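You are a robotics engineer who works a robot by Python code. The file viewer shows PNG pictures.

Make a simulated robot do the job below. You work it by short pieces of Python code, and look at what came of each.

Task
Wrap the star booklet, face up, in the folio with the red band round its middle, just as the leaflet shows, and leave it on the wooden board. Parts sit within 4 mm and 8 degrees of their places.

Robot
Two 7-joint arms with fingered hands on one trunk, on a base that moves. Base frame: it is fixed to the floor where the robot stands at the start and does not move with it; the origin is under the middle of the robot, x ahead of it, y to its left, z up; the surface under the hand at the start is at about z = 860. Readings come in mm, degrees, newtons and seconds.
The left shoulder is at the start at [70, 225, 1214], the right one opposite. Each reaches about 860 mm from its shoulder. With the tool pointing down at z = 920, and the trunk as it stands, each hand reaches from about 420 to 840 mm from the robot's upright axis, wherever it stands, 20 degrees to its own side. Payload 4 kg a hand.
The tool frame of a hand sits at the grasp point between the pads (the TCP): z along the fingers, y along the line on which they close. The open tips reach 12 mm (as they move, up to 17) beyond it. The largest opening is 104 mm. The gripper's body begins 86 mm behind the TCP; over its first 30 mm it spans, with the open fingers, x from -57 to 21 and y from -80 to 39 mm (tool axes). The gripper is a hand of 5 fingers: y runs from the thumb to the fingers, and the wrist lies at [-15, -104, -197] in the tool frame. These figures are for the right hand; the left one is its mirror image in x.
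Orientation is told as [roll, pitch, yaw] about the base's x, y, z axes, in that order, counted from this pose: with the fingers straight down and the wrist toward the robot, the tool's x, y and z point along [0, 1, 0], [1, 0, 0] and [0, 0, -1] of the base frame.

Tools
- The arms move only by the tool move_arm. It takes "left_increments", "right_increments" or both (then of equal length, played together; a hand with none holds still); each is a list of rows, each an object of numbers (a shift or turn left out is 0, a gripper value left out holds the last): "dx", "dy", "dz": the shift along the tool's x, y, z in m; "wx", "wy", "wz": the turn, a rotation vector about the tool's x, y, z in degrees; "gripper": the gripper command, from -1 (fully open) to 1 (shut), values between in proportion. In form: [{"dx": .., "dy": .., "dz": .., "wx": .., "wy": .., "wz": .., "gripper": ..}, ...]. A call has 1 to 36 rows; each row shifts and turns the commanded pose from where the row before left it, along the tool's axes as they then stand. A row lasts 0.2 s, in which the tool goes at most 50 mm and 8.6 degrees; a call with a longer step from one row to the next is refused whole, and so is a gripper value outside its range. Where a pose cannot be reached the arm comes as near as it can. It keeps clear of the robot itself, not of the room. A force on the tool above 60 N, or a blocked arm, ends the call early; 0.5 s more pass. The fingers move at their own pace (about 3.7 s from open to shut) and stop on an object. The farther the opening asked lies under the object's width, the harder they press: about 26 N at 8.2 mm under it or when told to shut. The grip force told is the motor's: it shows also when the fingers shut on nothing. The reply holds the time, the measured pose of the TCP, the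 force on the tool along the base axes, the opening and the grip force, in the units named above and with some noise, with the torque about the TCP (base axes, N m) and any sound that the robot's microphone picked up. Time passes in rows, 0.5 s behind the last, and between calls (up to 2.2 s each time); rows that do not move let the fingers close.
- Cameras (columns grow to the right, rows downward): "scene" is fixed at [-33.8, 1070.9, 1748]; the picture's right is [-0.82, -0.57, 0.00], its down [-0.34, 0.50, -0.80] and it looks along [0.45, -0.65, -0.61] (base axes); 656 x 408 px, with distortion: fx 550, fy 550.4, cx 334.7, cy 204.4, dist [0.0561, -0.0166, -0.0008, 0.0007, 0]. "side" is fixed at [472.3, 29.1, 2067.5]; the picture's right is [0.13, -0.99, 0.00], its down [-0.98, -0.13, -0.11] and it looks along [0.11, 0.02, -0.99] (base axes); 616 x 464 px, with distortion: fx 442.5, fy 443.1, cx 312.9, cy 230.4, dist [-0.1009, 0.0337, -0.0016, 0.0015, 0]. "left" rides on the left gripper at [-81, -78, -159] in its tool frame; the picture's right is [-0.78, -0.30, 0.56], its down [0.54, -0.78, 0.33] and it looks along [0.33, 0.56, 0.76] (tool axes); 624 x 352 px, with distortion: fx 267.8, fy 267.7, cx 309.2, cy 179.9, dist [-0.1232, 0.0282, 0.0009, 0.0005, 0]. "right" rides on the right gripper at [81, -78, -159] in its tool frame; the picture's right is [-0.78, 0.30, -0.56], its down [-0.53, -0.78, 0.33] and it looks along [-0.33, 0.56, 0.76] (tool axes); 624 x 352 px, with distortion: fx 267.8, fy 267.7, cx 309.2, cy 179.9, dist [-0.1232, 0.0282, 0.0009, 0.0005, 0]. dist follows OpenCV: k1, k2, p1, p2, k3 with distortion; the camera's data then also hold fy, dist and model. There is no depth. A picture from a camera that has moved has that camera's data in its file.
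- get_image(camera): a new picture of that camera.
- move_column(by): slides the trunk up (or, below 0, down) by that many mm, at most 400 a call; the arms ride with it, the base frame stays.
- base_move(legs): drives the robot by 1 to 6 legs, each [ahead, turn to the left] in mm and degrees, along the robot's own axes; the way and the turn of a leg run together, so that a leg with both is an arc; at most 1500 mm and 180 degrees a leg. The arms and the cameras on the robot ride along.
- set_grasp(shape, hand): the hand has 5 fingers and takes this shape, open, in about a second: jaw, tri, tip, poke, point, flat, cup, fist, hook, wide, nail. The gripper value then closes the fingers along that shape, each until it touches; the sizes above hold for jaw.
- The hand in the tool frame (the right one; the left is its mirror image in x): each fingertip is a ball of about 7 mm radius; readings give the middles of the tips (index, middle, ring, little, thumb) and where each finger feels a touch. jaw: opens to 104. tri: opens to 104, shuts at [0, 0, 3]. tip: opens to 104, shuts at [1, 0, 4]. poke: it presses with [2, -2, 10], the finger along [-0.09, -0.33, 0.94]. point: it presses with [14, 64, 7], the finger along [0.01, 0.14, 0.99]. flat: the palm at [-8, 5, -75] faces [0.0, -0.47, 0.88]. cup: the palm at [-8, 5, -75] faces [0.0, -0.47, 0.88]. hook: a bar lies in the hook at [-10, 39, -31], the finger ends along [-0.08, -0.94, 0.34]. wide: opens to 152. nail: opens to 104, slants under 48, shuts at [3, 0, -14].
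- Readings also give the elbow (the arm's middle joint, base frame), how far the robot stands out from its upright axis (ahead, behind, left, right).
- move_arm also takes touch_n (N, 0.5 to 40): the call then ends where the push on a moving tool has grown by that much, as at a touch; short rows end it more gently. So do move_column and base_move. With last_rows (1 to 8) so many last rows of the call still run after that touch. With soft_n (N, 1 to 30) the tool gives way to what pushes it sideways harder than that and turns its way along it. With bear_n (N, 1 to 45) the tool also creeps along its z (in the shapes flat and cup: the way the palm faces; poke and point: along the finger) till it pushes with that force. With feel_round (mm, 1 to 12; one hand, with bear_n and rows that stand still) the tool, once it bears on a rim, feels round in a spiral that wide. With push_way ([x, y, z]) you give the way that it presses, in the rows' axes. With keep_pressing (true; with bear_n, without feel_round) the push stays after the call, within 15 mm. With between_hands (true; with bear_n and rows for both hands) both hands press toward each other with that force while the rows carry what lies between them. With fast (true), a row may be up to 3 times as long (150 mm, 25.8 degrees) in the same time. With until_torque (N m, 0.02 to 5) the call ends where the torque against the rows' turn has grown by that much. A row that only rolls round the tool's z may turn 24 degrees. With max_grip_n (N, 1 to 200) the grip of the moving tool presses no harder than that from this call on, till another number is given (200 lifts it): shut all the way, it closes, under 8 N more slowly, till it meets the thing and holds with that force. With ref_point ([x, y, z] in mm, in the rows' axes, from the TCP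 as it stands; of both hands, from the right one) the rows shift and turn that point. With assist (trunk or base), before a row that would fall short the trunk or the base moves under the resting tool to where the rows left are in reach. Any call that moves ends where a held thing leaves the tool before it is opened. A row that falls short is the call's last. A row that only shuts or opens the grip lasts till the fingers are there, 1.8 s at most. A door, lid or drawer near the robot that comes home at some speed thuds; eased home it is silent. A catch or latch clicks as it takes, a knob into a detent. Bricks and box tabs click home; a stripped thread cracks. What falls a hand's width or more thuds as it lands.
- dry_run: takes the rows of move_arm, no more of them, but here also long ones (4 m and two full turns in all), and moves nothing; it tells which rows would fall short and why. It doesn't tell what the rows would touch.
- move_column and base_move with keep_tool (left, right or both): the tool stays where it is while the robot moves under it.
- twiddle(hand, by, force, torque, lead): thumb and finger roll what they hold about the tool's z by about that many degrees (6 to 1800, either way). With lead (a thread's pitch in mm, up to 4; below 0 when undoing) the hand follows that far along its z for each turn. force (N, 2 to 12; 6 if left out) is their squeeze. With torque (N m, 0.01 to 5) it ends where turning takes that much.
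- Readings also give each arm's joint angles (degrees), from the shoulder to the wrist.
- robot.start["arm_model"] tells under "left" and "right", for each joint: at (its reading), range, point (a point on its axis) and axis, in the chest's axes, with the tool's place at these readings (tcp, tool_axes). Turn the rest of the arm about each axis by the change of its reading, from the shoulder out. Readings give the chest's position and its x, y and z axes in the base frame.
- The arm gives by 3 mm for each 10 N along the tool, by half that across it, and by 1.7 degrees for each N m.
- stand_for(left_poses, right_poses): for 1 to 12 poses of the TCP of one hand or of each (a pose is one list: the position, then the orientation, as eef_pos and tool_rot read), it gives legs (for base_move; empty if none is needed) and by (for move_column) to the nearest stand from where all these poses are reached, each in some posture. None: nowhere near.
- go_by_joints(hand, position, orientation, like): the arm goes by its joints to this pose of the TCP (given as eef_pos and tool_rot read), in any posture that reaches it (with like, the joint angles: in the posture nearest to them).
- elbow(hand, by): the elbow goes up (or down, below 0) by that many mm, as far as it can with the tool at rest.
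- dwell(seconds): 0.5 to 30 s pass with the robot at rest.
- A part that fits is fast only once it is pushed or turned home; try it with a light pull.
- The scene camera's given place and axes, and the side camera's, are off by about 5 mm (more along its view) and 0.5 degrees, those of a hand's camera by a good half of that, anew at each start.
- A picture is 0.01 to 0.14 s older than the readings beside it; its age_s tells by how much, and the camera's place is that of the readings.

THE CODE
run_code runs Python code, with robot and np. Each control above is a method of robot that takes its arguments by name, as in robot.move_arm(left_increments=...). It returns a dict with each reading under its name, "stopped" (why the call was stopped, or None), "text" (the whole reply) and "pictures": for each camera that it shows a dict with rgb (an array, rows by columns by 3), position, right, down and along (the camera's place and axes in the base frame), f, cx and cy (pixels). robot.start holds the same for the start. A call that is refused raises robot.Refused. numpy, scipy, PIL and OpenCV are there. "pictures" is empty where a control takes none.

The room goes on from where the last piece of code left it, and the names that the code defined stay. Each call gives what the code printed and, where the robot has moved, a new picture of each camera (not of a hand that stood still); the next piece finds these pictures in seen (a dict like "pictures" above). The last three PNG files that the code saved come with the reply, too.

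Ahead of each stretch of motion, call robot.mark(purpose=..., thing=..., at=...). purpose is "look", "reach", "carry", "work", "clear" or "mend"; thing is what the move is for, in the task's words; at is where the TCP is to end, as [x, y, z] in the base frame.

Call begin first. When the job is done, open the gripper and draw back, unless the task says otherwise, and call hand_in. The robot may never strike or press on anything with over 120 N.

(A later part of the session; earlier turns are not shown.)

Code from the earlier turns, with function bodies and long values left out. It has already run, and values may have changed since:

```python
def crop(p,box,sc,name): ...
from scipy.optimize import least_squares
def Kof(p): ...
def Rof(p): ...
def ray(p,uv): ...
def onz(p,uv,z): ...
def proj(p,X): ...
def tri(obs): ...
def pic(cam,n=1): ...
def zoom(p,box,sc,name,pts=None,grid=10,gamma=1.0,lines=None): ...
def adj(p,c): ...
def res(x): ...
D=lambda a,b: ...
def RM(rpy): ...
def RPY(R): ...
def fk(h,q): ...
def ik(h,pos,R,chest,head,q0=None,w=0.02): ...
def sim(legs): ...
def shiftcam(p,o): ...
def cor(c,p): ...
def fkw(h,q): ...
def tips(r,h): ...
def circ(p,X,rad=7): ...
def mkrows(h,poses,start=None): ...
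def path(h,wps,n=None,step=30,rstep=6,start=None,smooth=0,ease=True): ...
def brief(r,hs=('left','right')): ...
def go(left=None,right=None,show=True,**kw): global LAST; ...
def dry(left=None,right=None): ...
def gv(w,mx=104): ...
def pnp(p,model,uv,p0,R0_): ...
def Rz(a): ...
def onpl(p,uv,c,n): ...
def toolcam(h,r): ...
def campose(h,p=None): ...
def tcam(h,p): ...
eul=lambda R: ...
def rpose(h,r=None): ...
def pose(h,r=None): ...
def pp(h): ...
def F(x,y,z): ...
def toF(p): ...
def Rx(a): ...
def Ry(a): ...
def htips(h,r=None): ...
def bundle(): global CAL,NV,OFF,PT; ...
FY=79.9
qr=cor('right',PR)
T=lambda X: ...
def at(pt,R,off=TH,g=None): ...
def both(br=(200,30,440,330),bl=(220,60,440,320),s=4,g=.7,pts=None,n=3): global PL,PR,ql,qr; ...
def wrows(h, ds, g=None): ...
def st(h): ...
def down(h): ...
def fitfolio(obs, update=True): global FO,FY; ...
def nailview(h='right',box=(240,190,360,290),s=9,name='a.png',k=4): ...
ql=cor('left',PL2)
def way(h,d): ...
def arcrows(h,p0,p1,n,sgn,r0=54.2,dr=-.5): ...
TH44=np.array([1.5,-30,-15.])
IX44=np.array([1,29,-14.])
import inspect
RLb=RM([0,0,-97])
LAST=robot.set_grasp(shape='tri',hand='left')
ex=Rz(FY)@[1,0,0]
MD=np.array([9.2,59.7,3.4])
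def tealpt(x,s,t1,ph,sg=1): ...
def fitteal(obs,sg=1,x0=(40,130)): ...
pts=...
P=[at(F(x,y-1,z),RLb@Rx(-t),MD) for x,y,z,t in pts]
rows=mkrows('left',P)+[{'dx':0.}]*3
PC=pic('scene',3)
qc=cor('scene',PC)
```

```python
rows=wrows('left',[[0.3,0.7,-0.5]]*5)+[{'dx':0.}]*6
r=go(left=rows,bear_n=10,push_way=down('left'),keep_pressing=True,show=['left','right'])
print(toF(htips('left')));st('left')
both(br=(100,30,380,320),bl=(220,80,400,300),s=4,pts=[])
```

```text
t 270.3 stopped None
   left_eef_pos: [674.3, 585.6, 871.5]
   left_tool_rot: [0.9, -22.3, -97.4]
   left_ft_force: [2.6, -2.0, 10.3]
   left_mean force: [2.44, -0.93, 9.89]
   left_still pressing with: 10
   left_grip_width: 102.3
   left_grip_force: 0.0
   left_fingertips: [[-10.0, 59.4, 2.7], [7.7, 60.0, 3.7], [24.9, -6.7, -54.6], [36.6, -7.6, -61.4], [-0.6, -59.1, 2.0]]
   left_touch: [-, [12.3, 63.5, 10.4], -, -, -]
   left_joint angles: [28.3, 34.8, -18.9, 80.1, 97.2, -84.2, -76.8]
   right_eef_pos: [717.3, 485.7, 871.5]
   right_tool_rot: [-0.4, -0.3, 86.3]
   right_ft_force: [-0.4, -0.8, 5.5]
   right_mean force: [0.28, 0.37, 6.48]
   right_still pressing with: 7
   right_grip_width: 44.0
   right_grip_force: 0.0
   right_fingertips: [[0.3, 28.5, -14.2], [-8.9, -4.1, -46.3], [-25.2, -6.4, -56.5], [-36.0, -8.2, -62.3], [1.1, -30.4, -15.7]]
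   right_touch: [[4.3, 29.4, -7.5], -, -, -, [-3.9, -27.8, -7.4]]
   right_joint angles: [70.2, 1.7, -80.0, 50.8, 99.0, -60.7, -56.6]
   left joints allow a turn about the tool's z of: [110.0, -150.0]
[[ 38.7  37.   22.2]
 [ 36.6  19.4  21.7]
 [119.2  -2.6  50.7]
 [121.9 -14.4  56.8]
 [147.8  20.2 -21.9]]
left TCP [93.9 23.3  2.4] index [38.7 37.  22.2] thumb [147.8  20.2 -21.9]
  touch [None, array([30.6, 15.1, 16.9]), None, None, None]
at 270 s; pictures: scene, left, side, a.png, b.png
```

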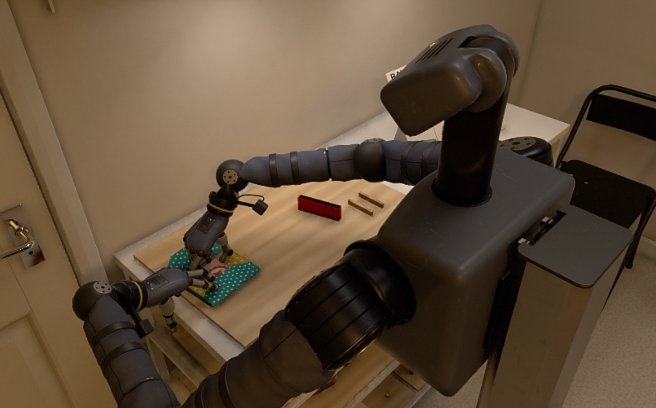

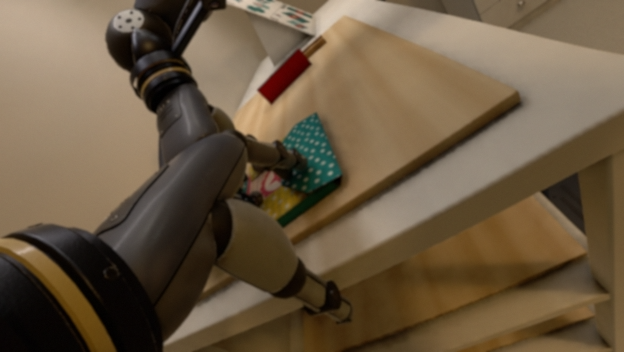

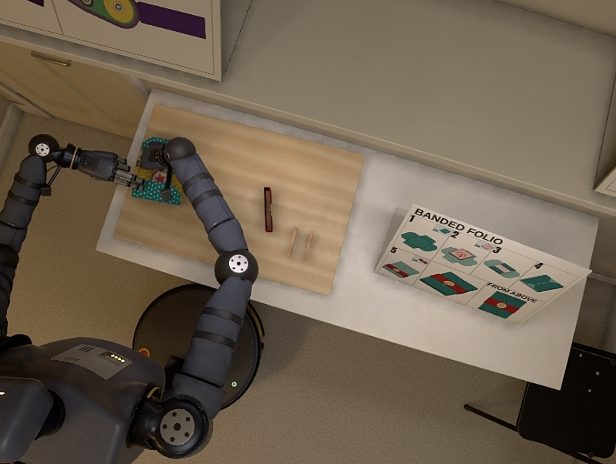

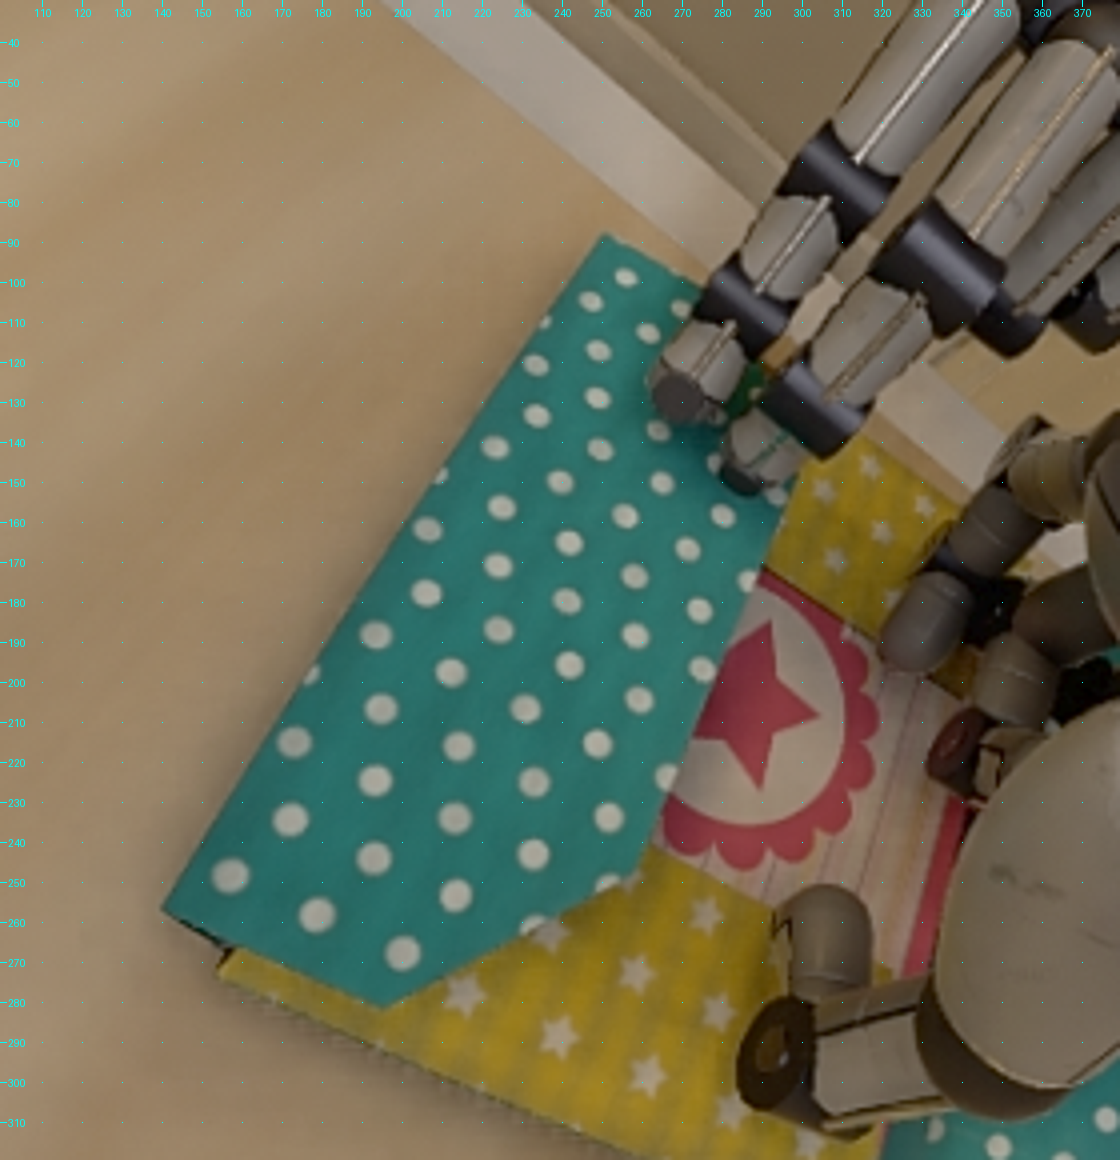

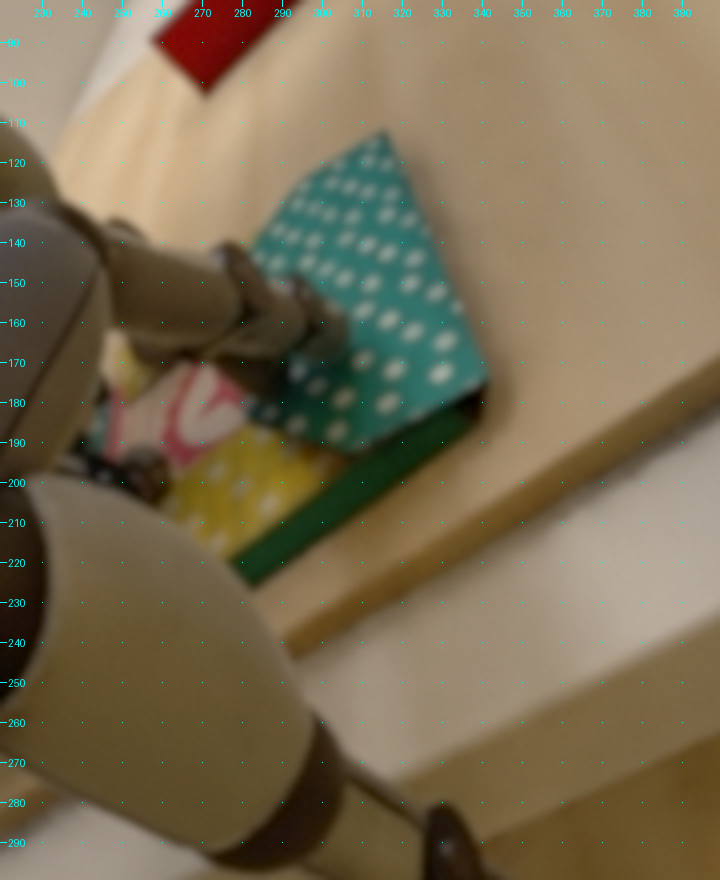

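```python
RW=RM([0,0,FY-90]);p0,R0=pose('right')
w=[(F(-8,-28,18),R0),(F(-16,-34,48),RM([0,0,FY-30])),(F(-18,-48,60),RW@Rx(8))]
P=path('right',w,step=14,rstep=6.2,smooth=1.0);print(len(P),RPY(P[-1][1]))
dry(right=P)
for p in P: print(toF(p[0]+p[1]@IX44),toF(p[0]+p[1]@TH44),toF(p[0]+p[1]@[81,-78,-159]))
print(toF(onpl(qr,(408,313),F(-70,0,0),ex)))
```

```text
35 [ -8.1   0.7 -89.6]
right hand would fall short: row 9, 10, 11, 12 (row 9: the arm is stretched; short by 3.0 mm and 5.0 degrees; another posture of the arm reaches the last pose; with assist the robot looks for a place from which the rows are in reach)
right fingertips at the last pose, as now bent (base frame): [[767.0, 468.0, 937.0], [739.0, 459.0, 974.0], [736.0, 444.0, 984.0], [735.0, 433.0, 990.0], [709.0, 471.0, 946.0]]
[ 23.6 -26.9  23.5] [-35.4 -26.   24.4] [-83.   54.4 168. ]
[ 21.8 -26.4  29.3] [-37.2 -27.2  30.2] [-87.2  51.7 173.8]
[ 20.4 -25.4  33.8] [-38.5 -29.   34.7] [-92.2  47.5 178.3]
[ 19.4 -23.8  36.5] [-39.1 -31.5  37.4] [-98.1  41.  181. ]
[ 18.2 -22.   38.9] [-39.5 -34.4  39.8] [-104.    33.2  183.5]
[ 16.8 -20.2  41.5] [-39.6 -37.4  42.4] [-109.7   24.4  186. ]
[ 15.1 -18.3  44.3] [-39.6 -40.6  45.2] [-114.9   14.7  188.8]
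[ 13.  -16.4  47.2] [-39.2 -43.9  48.1] [-119.6    3.8  191.7]
[ 10.5 -14.5  50.4] [-38.6 -47.2  51.2] [-123.5   -8.1  194.9]
[  7.6 -12.7  53.7] [-37.6 -50.6  54.6] [-126.3  -21.   198.2]
[  4.2 -11.1  57.2] [-36.3 -54.   58.1] [-127.8  -34.9  201.7]
[  1.2 -10.2  60.6] [-35.1 -56.6  61.5] [-127.8  -46.2  205.2]
[  1.5 -11.4  62.4] [-36.1 -56.8  63.4] [-127.7  -44.   207.7]
[  4.4 -14.7  62.9] [-38.8 -54.8  64.2] [-126.7  -30.9  209.3]
[  7.  -18.4  63.4] [-41.3 -52.4  65. ] [-123.7  -17.2  211.1]
[  9.2 -22.7  63.9] [-43.2 -49.6  65.9] [-118.6   -3.9  212.8]
[ 11.  -27.2  64.3] [-44.7 -46.5  66.8] [-111.5    8.7  214.6]
[ 12.2 -32.   64.8] [-45.7 -43.3  67.7] [-102.6   20.2  216.3]
[ 12.8 -37.   65.1] [-46.1 -40.   68.7] [-92.   30.3 218. ]
[ 12.8 -41.9  65.5] [-45.9 -36.7  69.6] [-80.2  38.6 219.6]
[ 12.2 -46.7  65.9] [-45.1 -33.6  70.5] [-67.5  45.1 221. ]
[ 11.2 -51.3  66.2] [-43.9 -30.8  71.4] [-54.3  49.7 222.3]
[  9.7 -55.5  66.5] [-42.3 -28.2  72.3] [-41.   52.4 223.5]
[  7.8 -59.4  66.8] [-40.4 -26.   73.1] [-28.   53.4 224.5]
[  5.7 -62.9  67.1] [-38.2 -24.1  73.9] [-15.5  52.8 225.3]
[  3.4 -65.9  67.4] [-35.9 -22.6  74.6] [ -3.8  50.9 226. ]
[  1.1 -68.6  67.7] [-33.6 -21.4  75.3] [  7.   48.  226.6]
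[ -1.4 -70.8  68. ] [-31.2 -20.5  75.9] [ 16.9  44.2 227.1]
[ -3.8 -72.7  68.3] [-28.9 -19.9  76.5] [ 25.8  39.8 227.4]
[ -6.1 -74.3  68.5] [-26.7 -19.6  77. ] [ 33.8  35.  227.7]
[ -8.4 -75.5  68.8] [-24.5 -19.4  77.5] [ 41.   29.9 227.9]
[-10.6 -76.6  69. ] [-22.4 -19.5  77.9] [ 47.4  24.5 228.1]
[-12.8 -77.5  69.3] [-20.4 -19.6  78.3] [ 53.1  18.9 228.2]
[-14.9 -78.1  69.6] [-18.4 -19.9  78.7] [ 58.3  13.1 228.3]
[-17.  -78.7  69.8] [-16.5 -20.4  79. ] [ 63.    7.1 228.3]
[-70.    5.9 123. ]
at 270 s; pictures: scene, side
```

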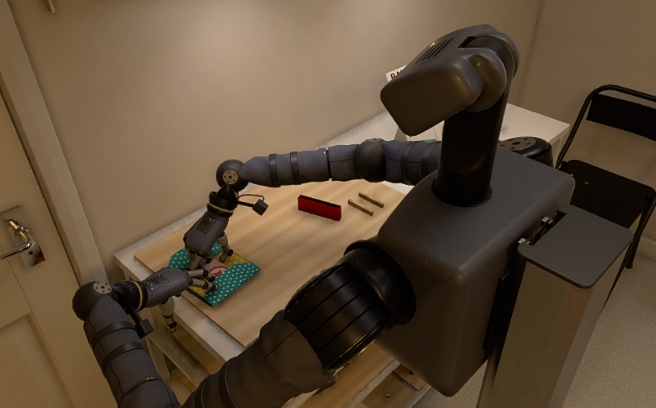

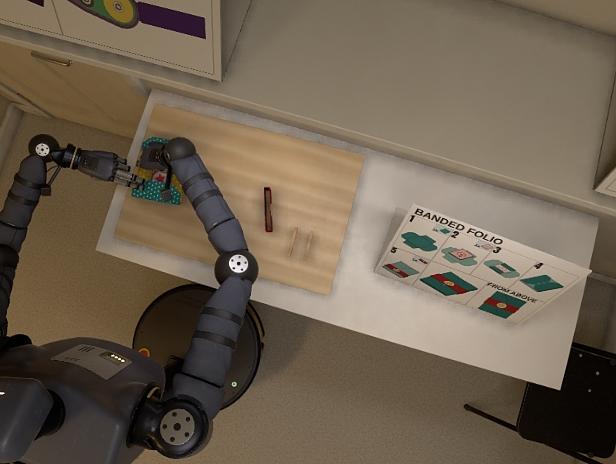

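```python
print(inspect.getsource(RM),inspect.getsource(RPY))
R0=np.array([[0,1,0],[1,0,0],[0,0,-1.]])
RW=RM([0,0,FY-90]);pc,Rc=pose('right');print(RPY(Rc),RPY(RW),RPY(RLb))
w=[(F(-8,-28,18),Rc),(F(-16,-34,48),RM([0,0,FY-30])),(F(-18,-48,60),RW@Rx(8))]
P=path('right',w,step=14,rstep=6.2,smooth=1.0);print(len(P),RPY(P[-1][1]))
dry(right=P+[(F(-18,-62,36),RW@Rx(10)),(F(-18,40,22),RW@Rx(-3))])
for p in P: print(toF(p[0]+p[1]@IX44),toF(p[0]+p[1]@TH44),toF(p[0]+p[1]@[81,-78,-159]))
```

```text
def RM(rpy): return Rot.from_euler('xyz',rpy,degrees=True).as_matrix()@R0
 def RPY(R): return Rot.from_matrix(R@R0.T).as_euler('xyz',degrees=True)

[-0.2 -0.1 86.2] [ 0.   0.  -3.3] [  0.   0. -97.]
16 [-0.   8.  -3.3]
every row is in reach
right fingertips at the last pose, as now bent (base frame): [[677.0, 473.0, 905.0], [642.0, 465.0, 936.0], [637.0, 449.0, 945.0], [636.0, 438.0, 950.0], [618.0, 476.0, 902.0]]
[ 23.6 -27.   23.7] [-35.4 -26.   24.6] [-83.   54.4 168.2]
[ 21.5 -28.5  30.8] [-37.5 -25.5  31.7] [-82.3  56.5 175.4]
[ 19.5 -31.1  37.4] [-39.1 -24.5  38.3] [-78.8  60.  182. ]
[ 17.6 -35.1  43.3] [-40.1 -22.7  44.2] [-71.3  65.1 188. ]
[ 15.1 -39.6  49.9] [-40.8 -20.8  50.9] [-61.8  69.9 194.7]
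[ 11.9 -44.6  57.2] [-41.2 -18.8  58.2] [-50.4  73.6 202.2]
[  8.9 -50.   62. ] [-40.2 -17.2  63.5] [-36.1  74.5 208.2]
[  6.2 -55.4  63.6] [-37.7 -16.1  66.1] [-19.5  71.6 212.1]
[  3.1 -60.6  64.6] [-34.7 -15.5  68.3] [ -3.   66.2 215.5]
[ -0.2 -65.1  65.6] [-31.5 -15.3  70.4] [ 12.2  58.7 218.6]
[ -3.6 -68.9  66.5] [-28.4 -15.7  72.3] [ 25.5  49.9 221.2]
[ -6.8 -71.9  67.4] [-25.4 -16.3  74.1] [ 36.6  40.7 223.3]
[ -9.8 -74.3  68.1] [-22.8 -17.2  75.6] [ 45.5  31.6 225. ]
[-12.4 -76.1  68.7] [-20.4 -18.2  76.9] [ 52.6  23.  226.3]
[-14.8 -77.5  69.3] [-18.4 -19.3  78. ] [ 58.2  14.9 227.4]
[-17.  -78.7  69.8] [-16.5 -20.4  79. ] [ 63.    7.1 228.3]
at 270 s; pictures: scene, side
```

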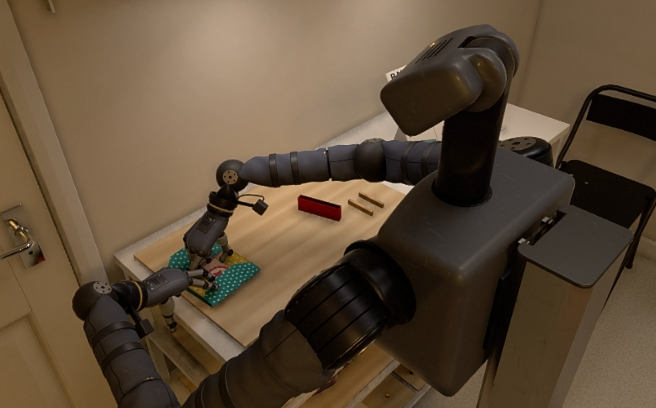

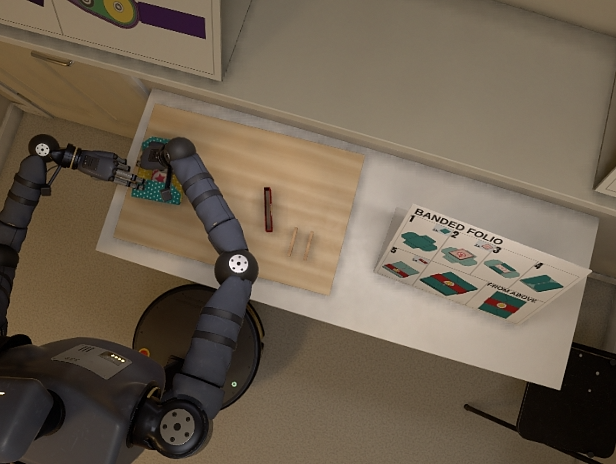

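```python
robot.mark(purpose='reach',thing='far long flap of the folio',at=F(-18,-62,34).tolist())
P=[(p[0],p[1],-1 if i>=4 else None) for i,p in enumerate(P)]
r=go(right=P,show=['left','right'])
if r['stopped'] is None:
    LAST=robot.set_grasp(shape='wide',hand='right');brief(LAST,['right'])
print(toF(htips('right')))
both(br=(100,30,440,350),bl=(180,80,400,300),s=3.5,pts=[])
PC=pic('scene',3);qc=cor('scene',PC);zoom(qc,(150,200,290,320),7,'c.png',gamma=.7)
```

```text
t 273.9 stopped None
   left_eef_pos: [674.0, 585.1, 871.2]
   left_tool_rot: [0.9, -22.3, -97.6]
   left_ft_force: [0.1, -2.8, 10.3]
   left_still pressing with: 10
   left_grip_width: 101.8
   left_grip_force: 0.1
   left_fingertips: [[-10.0, 59.4, 2.7], [8.5, 58.4, 4.5], [24.9, -6.7, -54.6], [36.6, -7.6, -61.4], [-0.6, -59.1, 2.0]]
   left_touch: [-, [12.8, 61.4, 11.2], -, -, -]
   left_joint angles: [28.3, 34.8, -19.0, 80.2, 97.2, -84.4, -76.9]
   right_eef_pos: [737.1, 468.1, 926.3]
   right_tool_rot: [0.1, 7.8, -3.0]
   right_ft_force: [-0.1, 0.3, -0.1]
   right_grip_width: 90.5
   right_grip_force: 0.0
   right_fingertips: [[-0.6, 57.4, 2.0], [-8.9, -4.1, -46.3], [-25.2, -6.4, -56.5], [-36.0, -8.2, -62.3], [0.2, -58.7, 1.5]]
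   right_joint angles: [80.6, 1.6, -90.4, 70.6, 54.4, -73.9, 67.9]
   right joints allow a turn about the tool's z of: [50.0, -90.0]
t 274.9 stopped None
   right_eef_pos: [735.9, 467.4, 927.0]
   right_tool_rot: [0.0, 7.8, -2.6]
   right_ft_force: [0.4, 0.9, 0.0]
   right_grip_width: 150.6
   right_grip_force: 0.1
   right_fingertips: [[6.3, 81.5, -14.1], [-11.2, 76.6, -10.0], [-29.3, 73.8, -11.5], [-45.7, 67.4, -27.4], [0.6, -82.8, -13.5]]
   right_joint angles: [80.6, 1.7, -90.4, 70.9, 54.4, -73.9, 67.9]
[[ -11.2 -128.6   58.9]
 [ -28.8 -123.3   55.4]
 [ -46.9 -120.9   57.2]
 [ -63.4 -116.9   73.8]
 [ -18.5   34.2   80.6]]
at 275 s; pictures: scene, right, side, a.png, b.png, c.png
```

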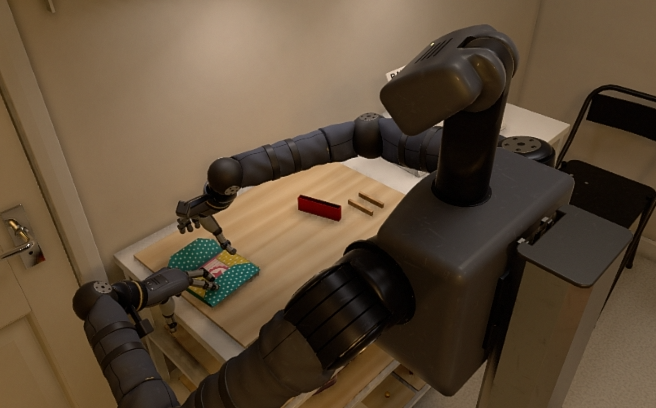

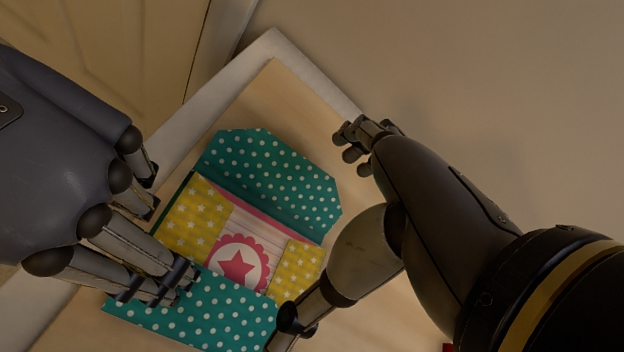

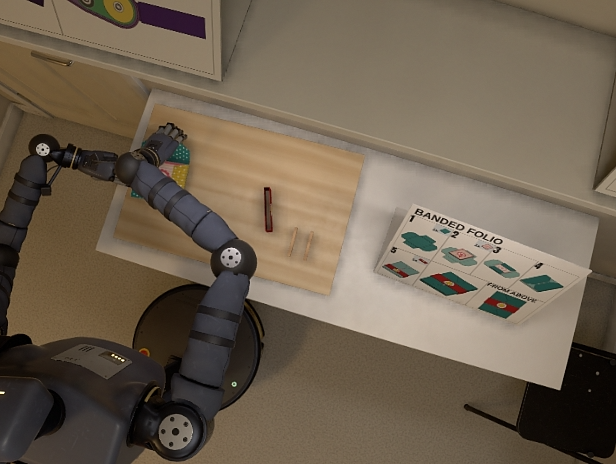

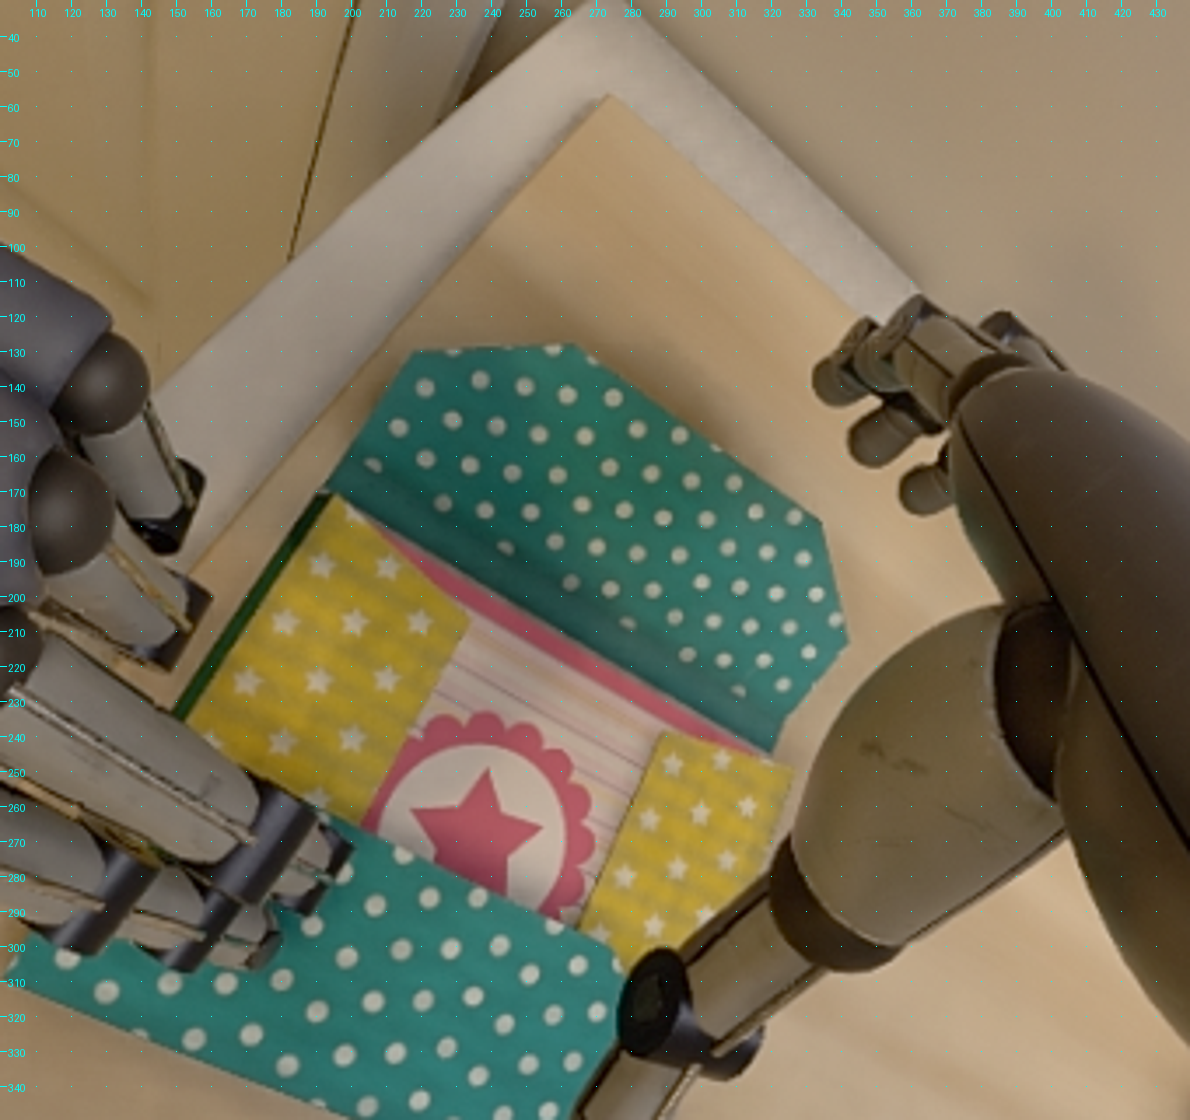

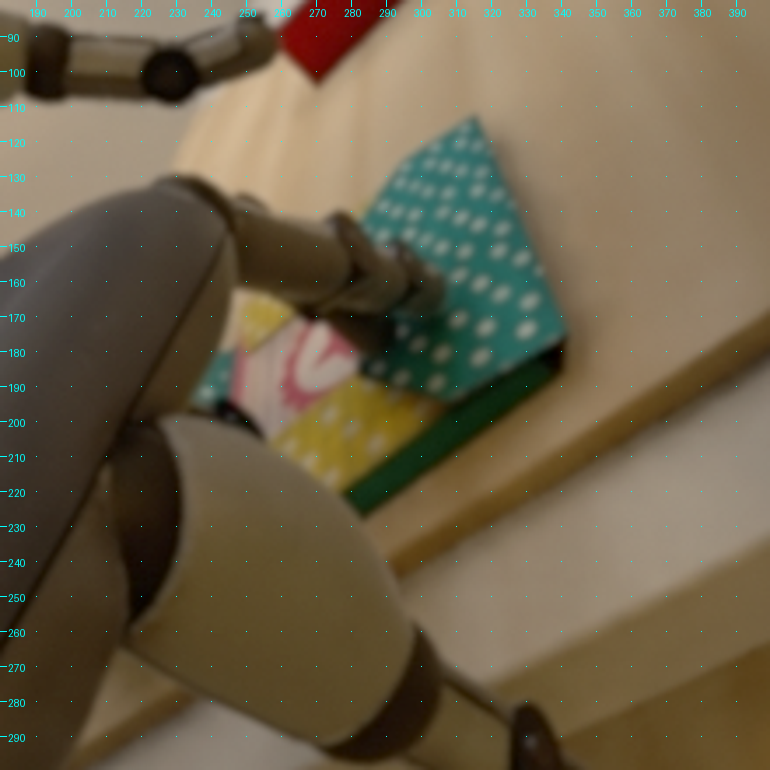

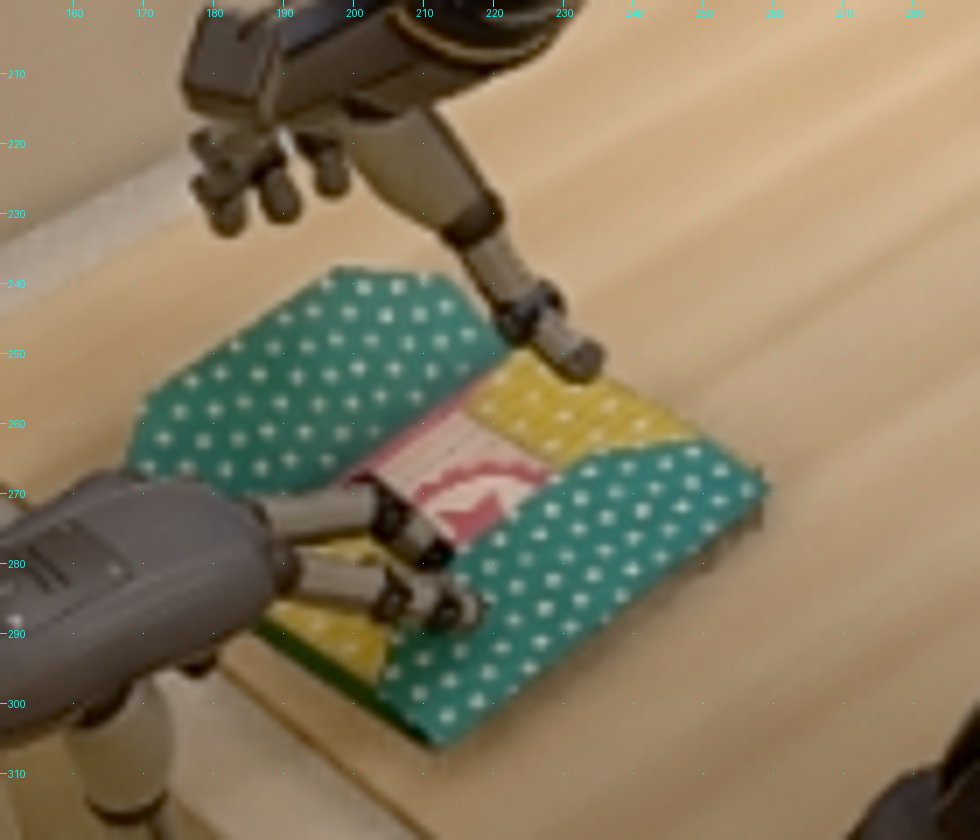

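```python
v=fitteal([(qr,(70,30.7),(217,130)),(qr,(40,54.2),(263,127.5)),(qr,(-40,54.2),(334,178)),(qr,(-70,30.7),(342,213)),(qr,(70,0),(199,160)),(qr,(-70,0),(324,234)),(qr,(70,None),(190,170.5))],sg=-1,x0=(3,40))
print(tealpt(0,54.2,v[0],v[1],-1)+v[2:5])
for nm,uv,x in [('f1',(217,130),70),('f2',(263,127.5),40),('f3',(334,178),-40),('f4',(342,213),-70),('ohR',(324,234),-70)]:
    print(nm,toF(onpl(qr,uv,F(x,0,0),ex)))
for nm,uv,z in [('ohL',(199,160),870),('ohR',(324,234),870),('ylTipF',(233,207),878),('ylRootF',(195,171),878.5),('yrTipF',(288,238.5),878),('yrRootF',(326,249),878),('board FL',(273,56.5),869),('board L',(156,188),869),('table L',(144,141),860),('table L2',(262,33),860)]:
    print(nm,toF(onz(qr,uv,z)))
zoom(qr,(170,110,370,280),6,'a.png',gamma=.7)
```

```text
spine,flap [ 6.8 35. ] offs [ 4.5 -0.9 -1.7] res 5.6
[   4.5 -110.2   30.6]
f1 [ 70.  -42.  114.2]
f2 [  40.  -143.8  -23.5]
f3 [ -40.  -116.3   22. ]
f4 [-70.  -95.4  10. ]
ohR [-70.  -72.5  -8.9]
ohL [ 73.4 -65.1   0. ]
ohR [-65.  -69.3   0. ]
ylTipF [ 29.2 -43.6   8. ]
ylRootF [ 70.7 -52.5   8.5]
yrTipF [-27.8 -44.5   8. ]
yrRootF [-68.6 -54.3   8. ]
board FL [  75.8 -213.3   -1. ]
board L [ 88.2 -26.7  -1. ]
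table L [119.4 -56.3 -10. ]
table L2 [ 102.7 -240.9  -10. ]
at 275 s; pictures: a.png
```

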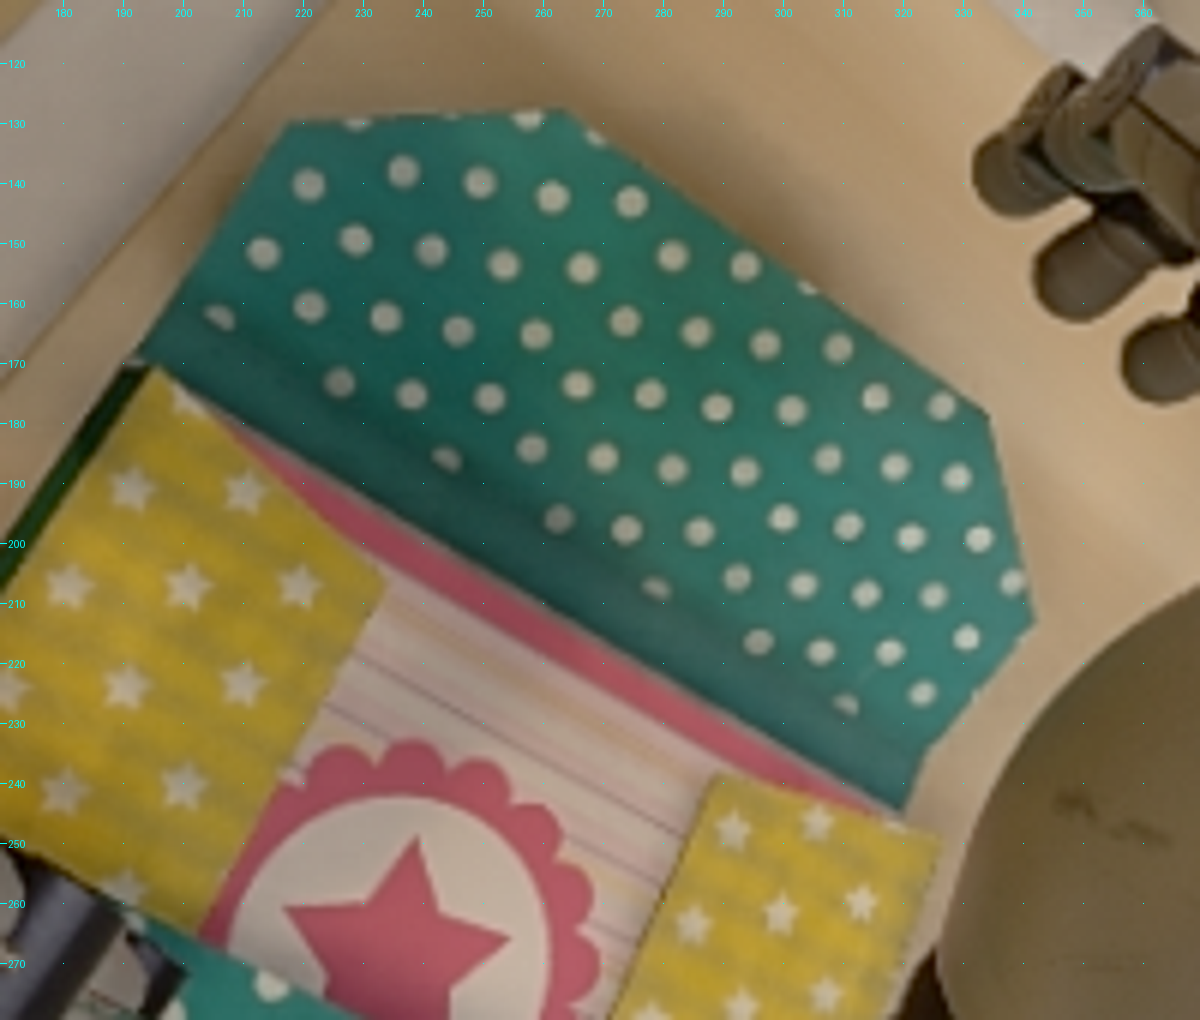

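```python
MW=np.array([-11,82,-13.])
w=[at(F(-23,-125,42),RW@Rx(8),MW),at(F(-20,-123,20),RW@Rx(8),MW)]
P=path('right',w,step=9,smooth=.8);print(len(P))
r=go(right=P)
print(toF(htips('right')))
both(br=(140,60,420,350),bl=(180,80,400,300),s=3.5,pts=[])
PC=pic('scene',3);qc=cor('scene',PC);zoom(qc,(150,200,290,320),7,'c.png',gamma=.7)
```

```text
5
t 276.4 stopped None
   right_eef_pos: [732.7, 476.5, 887.6]
   right_tool_rot: [-0.2, 8.1, -3.7]
   right_ft_force: [0.2, 0.4, 0.3]
   right_grip_width: 152.1
   right_grip_force: 0.1
   right_fingertips: [[6.3, 81.5, -14.1], [-11.2, 83.2, -12.5], [-27.0, 84.0, -17.0], [-46.1, 77.7, -38.5], [0.3, -82.4, -16.2]]
   right_joint angles: [77.7, -0.5, -93.4, 68.1, 52.3, -71.3, 70.6]
   right joints allow a turn about the tool's z of: [40.0, -90.0]
[[  -5.5 -123.1   20.6]
 [ -23.  -124.4   18.9]
 [ -38.8 -125.7   23.2]
 [ -57.8 -122.3   45.5]
 [ -10.    39.    45.8]]
at 276 s; pictures: scene, right, side, a.png, b.png, c.png
```

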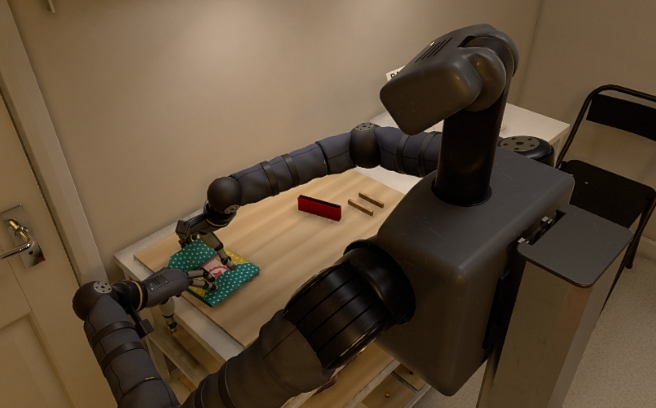

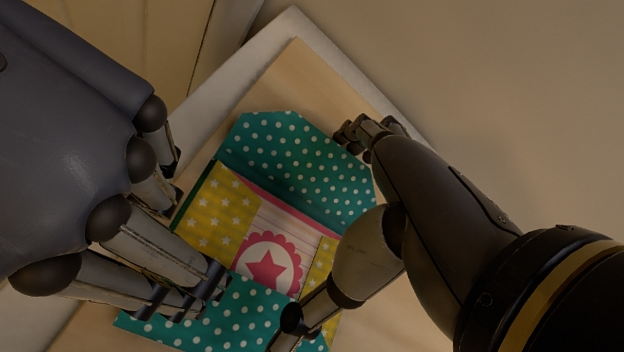

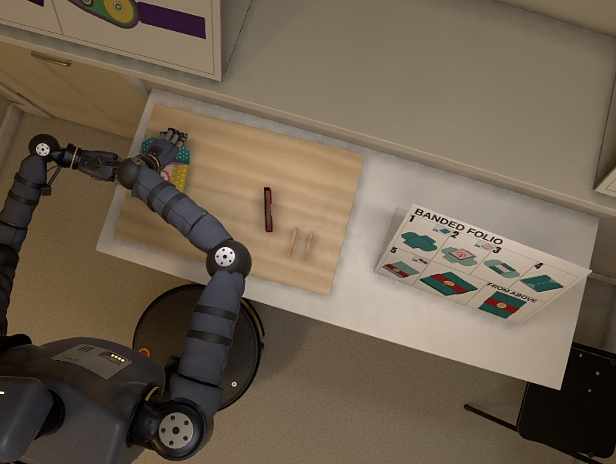

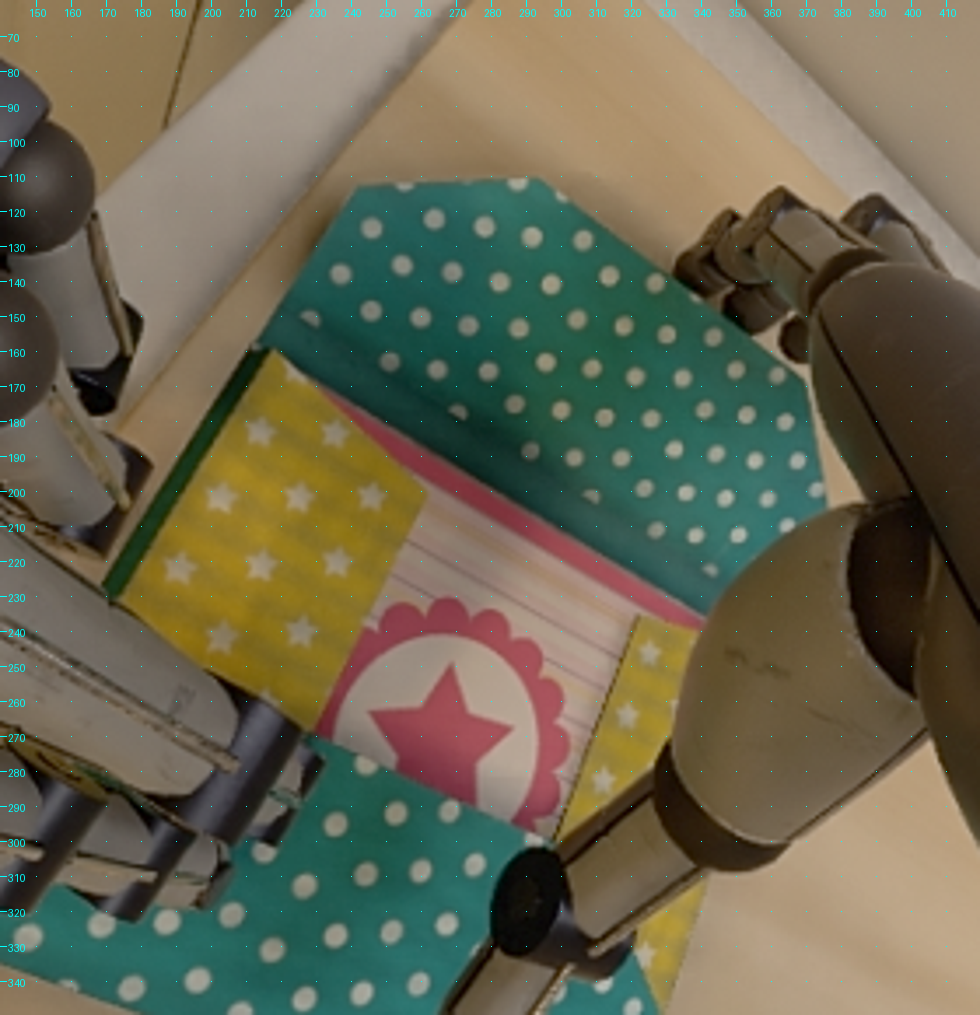

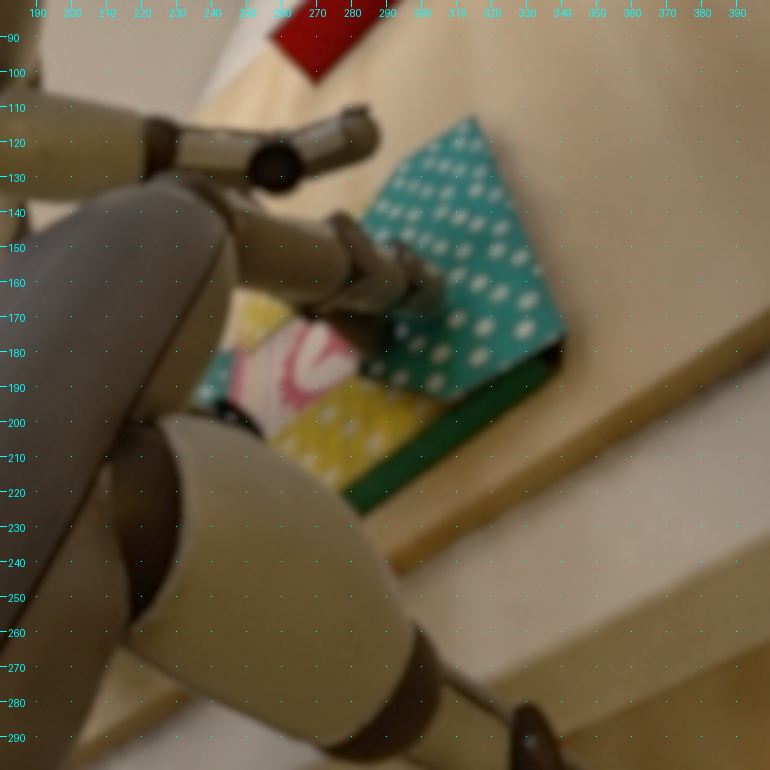

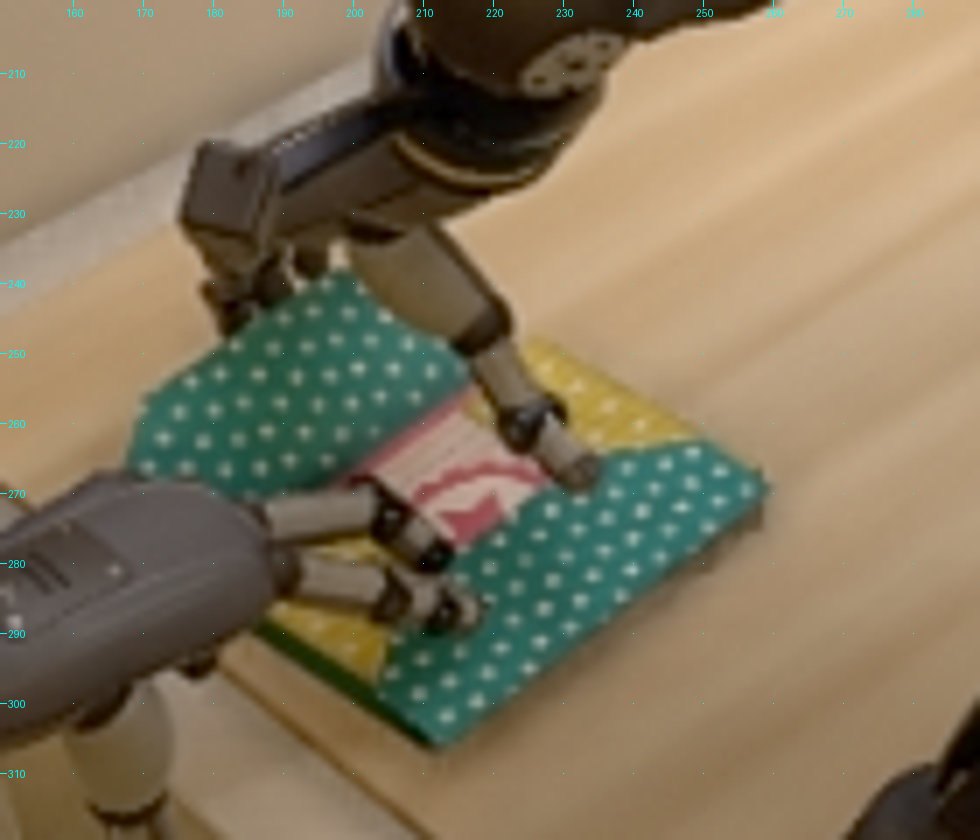

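```python
MW=np.array([-11.2,83.2,-12.5])
pts=[(-118.5,21,8),(-112.5,27,8),(-106,32.5,8),(-97,38,7),(-86,41.5,6),(-73,43,5),(-61,43.5,3.5),(-50,41.5,2),(-41,37.5,1),(-35,33.5,0)]
P=[at(F(-21,y,z),RW@Rx(t),MW) for y,z,t in pts]
robot.mark(purpose='work',thing='far long flap of the folio',at=at(F(-21,-21,22),RW,MW)[0].tolist())
r=go(right=P,show=['left','right'])
print(toF(htips('right')));st('right')
both(br=(200,40,420,300),bl=(180,80,400,300),s=4,pts=[])
PC=pic('scene',3);qc=cor('scene',PC);zoom(qc,(150,200,290,320),7,'c.png',gamma=.7)
```

```text
t 279.4 stopped None
   left_eef_pos: [672.9, 585.5, 870.8]
   left_tool_rot: [0.9, -22.2, -97.5]
   left_ft_force: [0.3, -1.8, 9.7]
   left_still pressing with: 10
   left_grip_width: 102.2
   left_grip_force: 0.1
   left_fingertips: [[-10.0, 59.4, 2.7], [8.5, 58.4, 4.5], [24.9, -6.7, -54.6], [36.6, -7.6, -61.4], [-0.6, -59.1, 2.0]]
   left_touch: [-, [12.6, 61.2, 11.3], -, -, -]
   left_joint angles: [28.3, 34.8, -19.0, 80.1, 97.2, -84.4, -76.9]
   right_eef_pos: [642.7, 483.0, 892.8]
   right_tool_rot: [-0.2, -0.1, -3.1]
   right_ft_force: [0.5, 0.4, 0.7]
   right_grip_width: 152.1
   right_grip_force: 0.1
   right_fingertips: [[5.8, 82.7, -15.4], [-10.3, 84.2, -13.8], [-27.0, 84.0, -17.0], [-46.1, 77.7, -38.5], [0.3, -82.4, -16.2]]
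   right_joint angles: [77.1, 5.9, -98.3, 96.0, 38.7, -81.2, 91.5]
   right joints allow a turn about the tool's z of: [80.0, -160.0]
[[ -2.3 -34.8  36. ]
 [-18.4 -36.3  34.4]
 [-35.1 -36.2  37.5]
 [-54.2 -29.9  59. ]
 [ -8.2 130.3  36.8]]
right TCP [-8.3 47.9 20.6] index [ -2.3 -34.8  36. ] thumb [ -8.2 130.3  36.8]
at 279 s; pictures: scene, right, side, a.png, b.png, c.png
```

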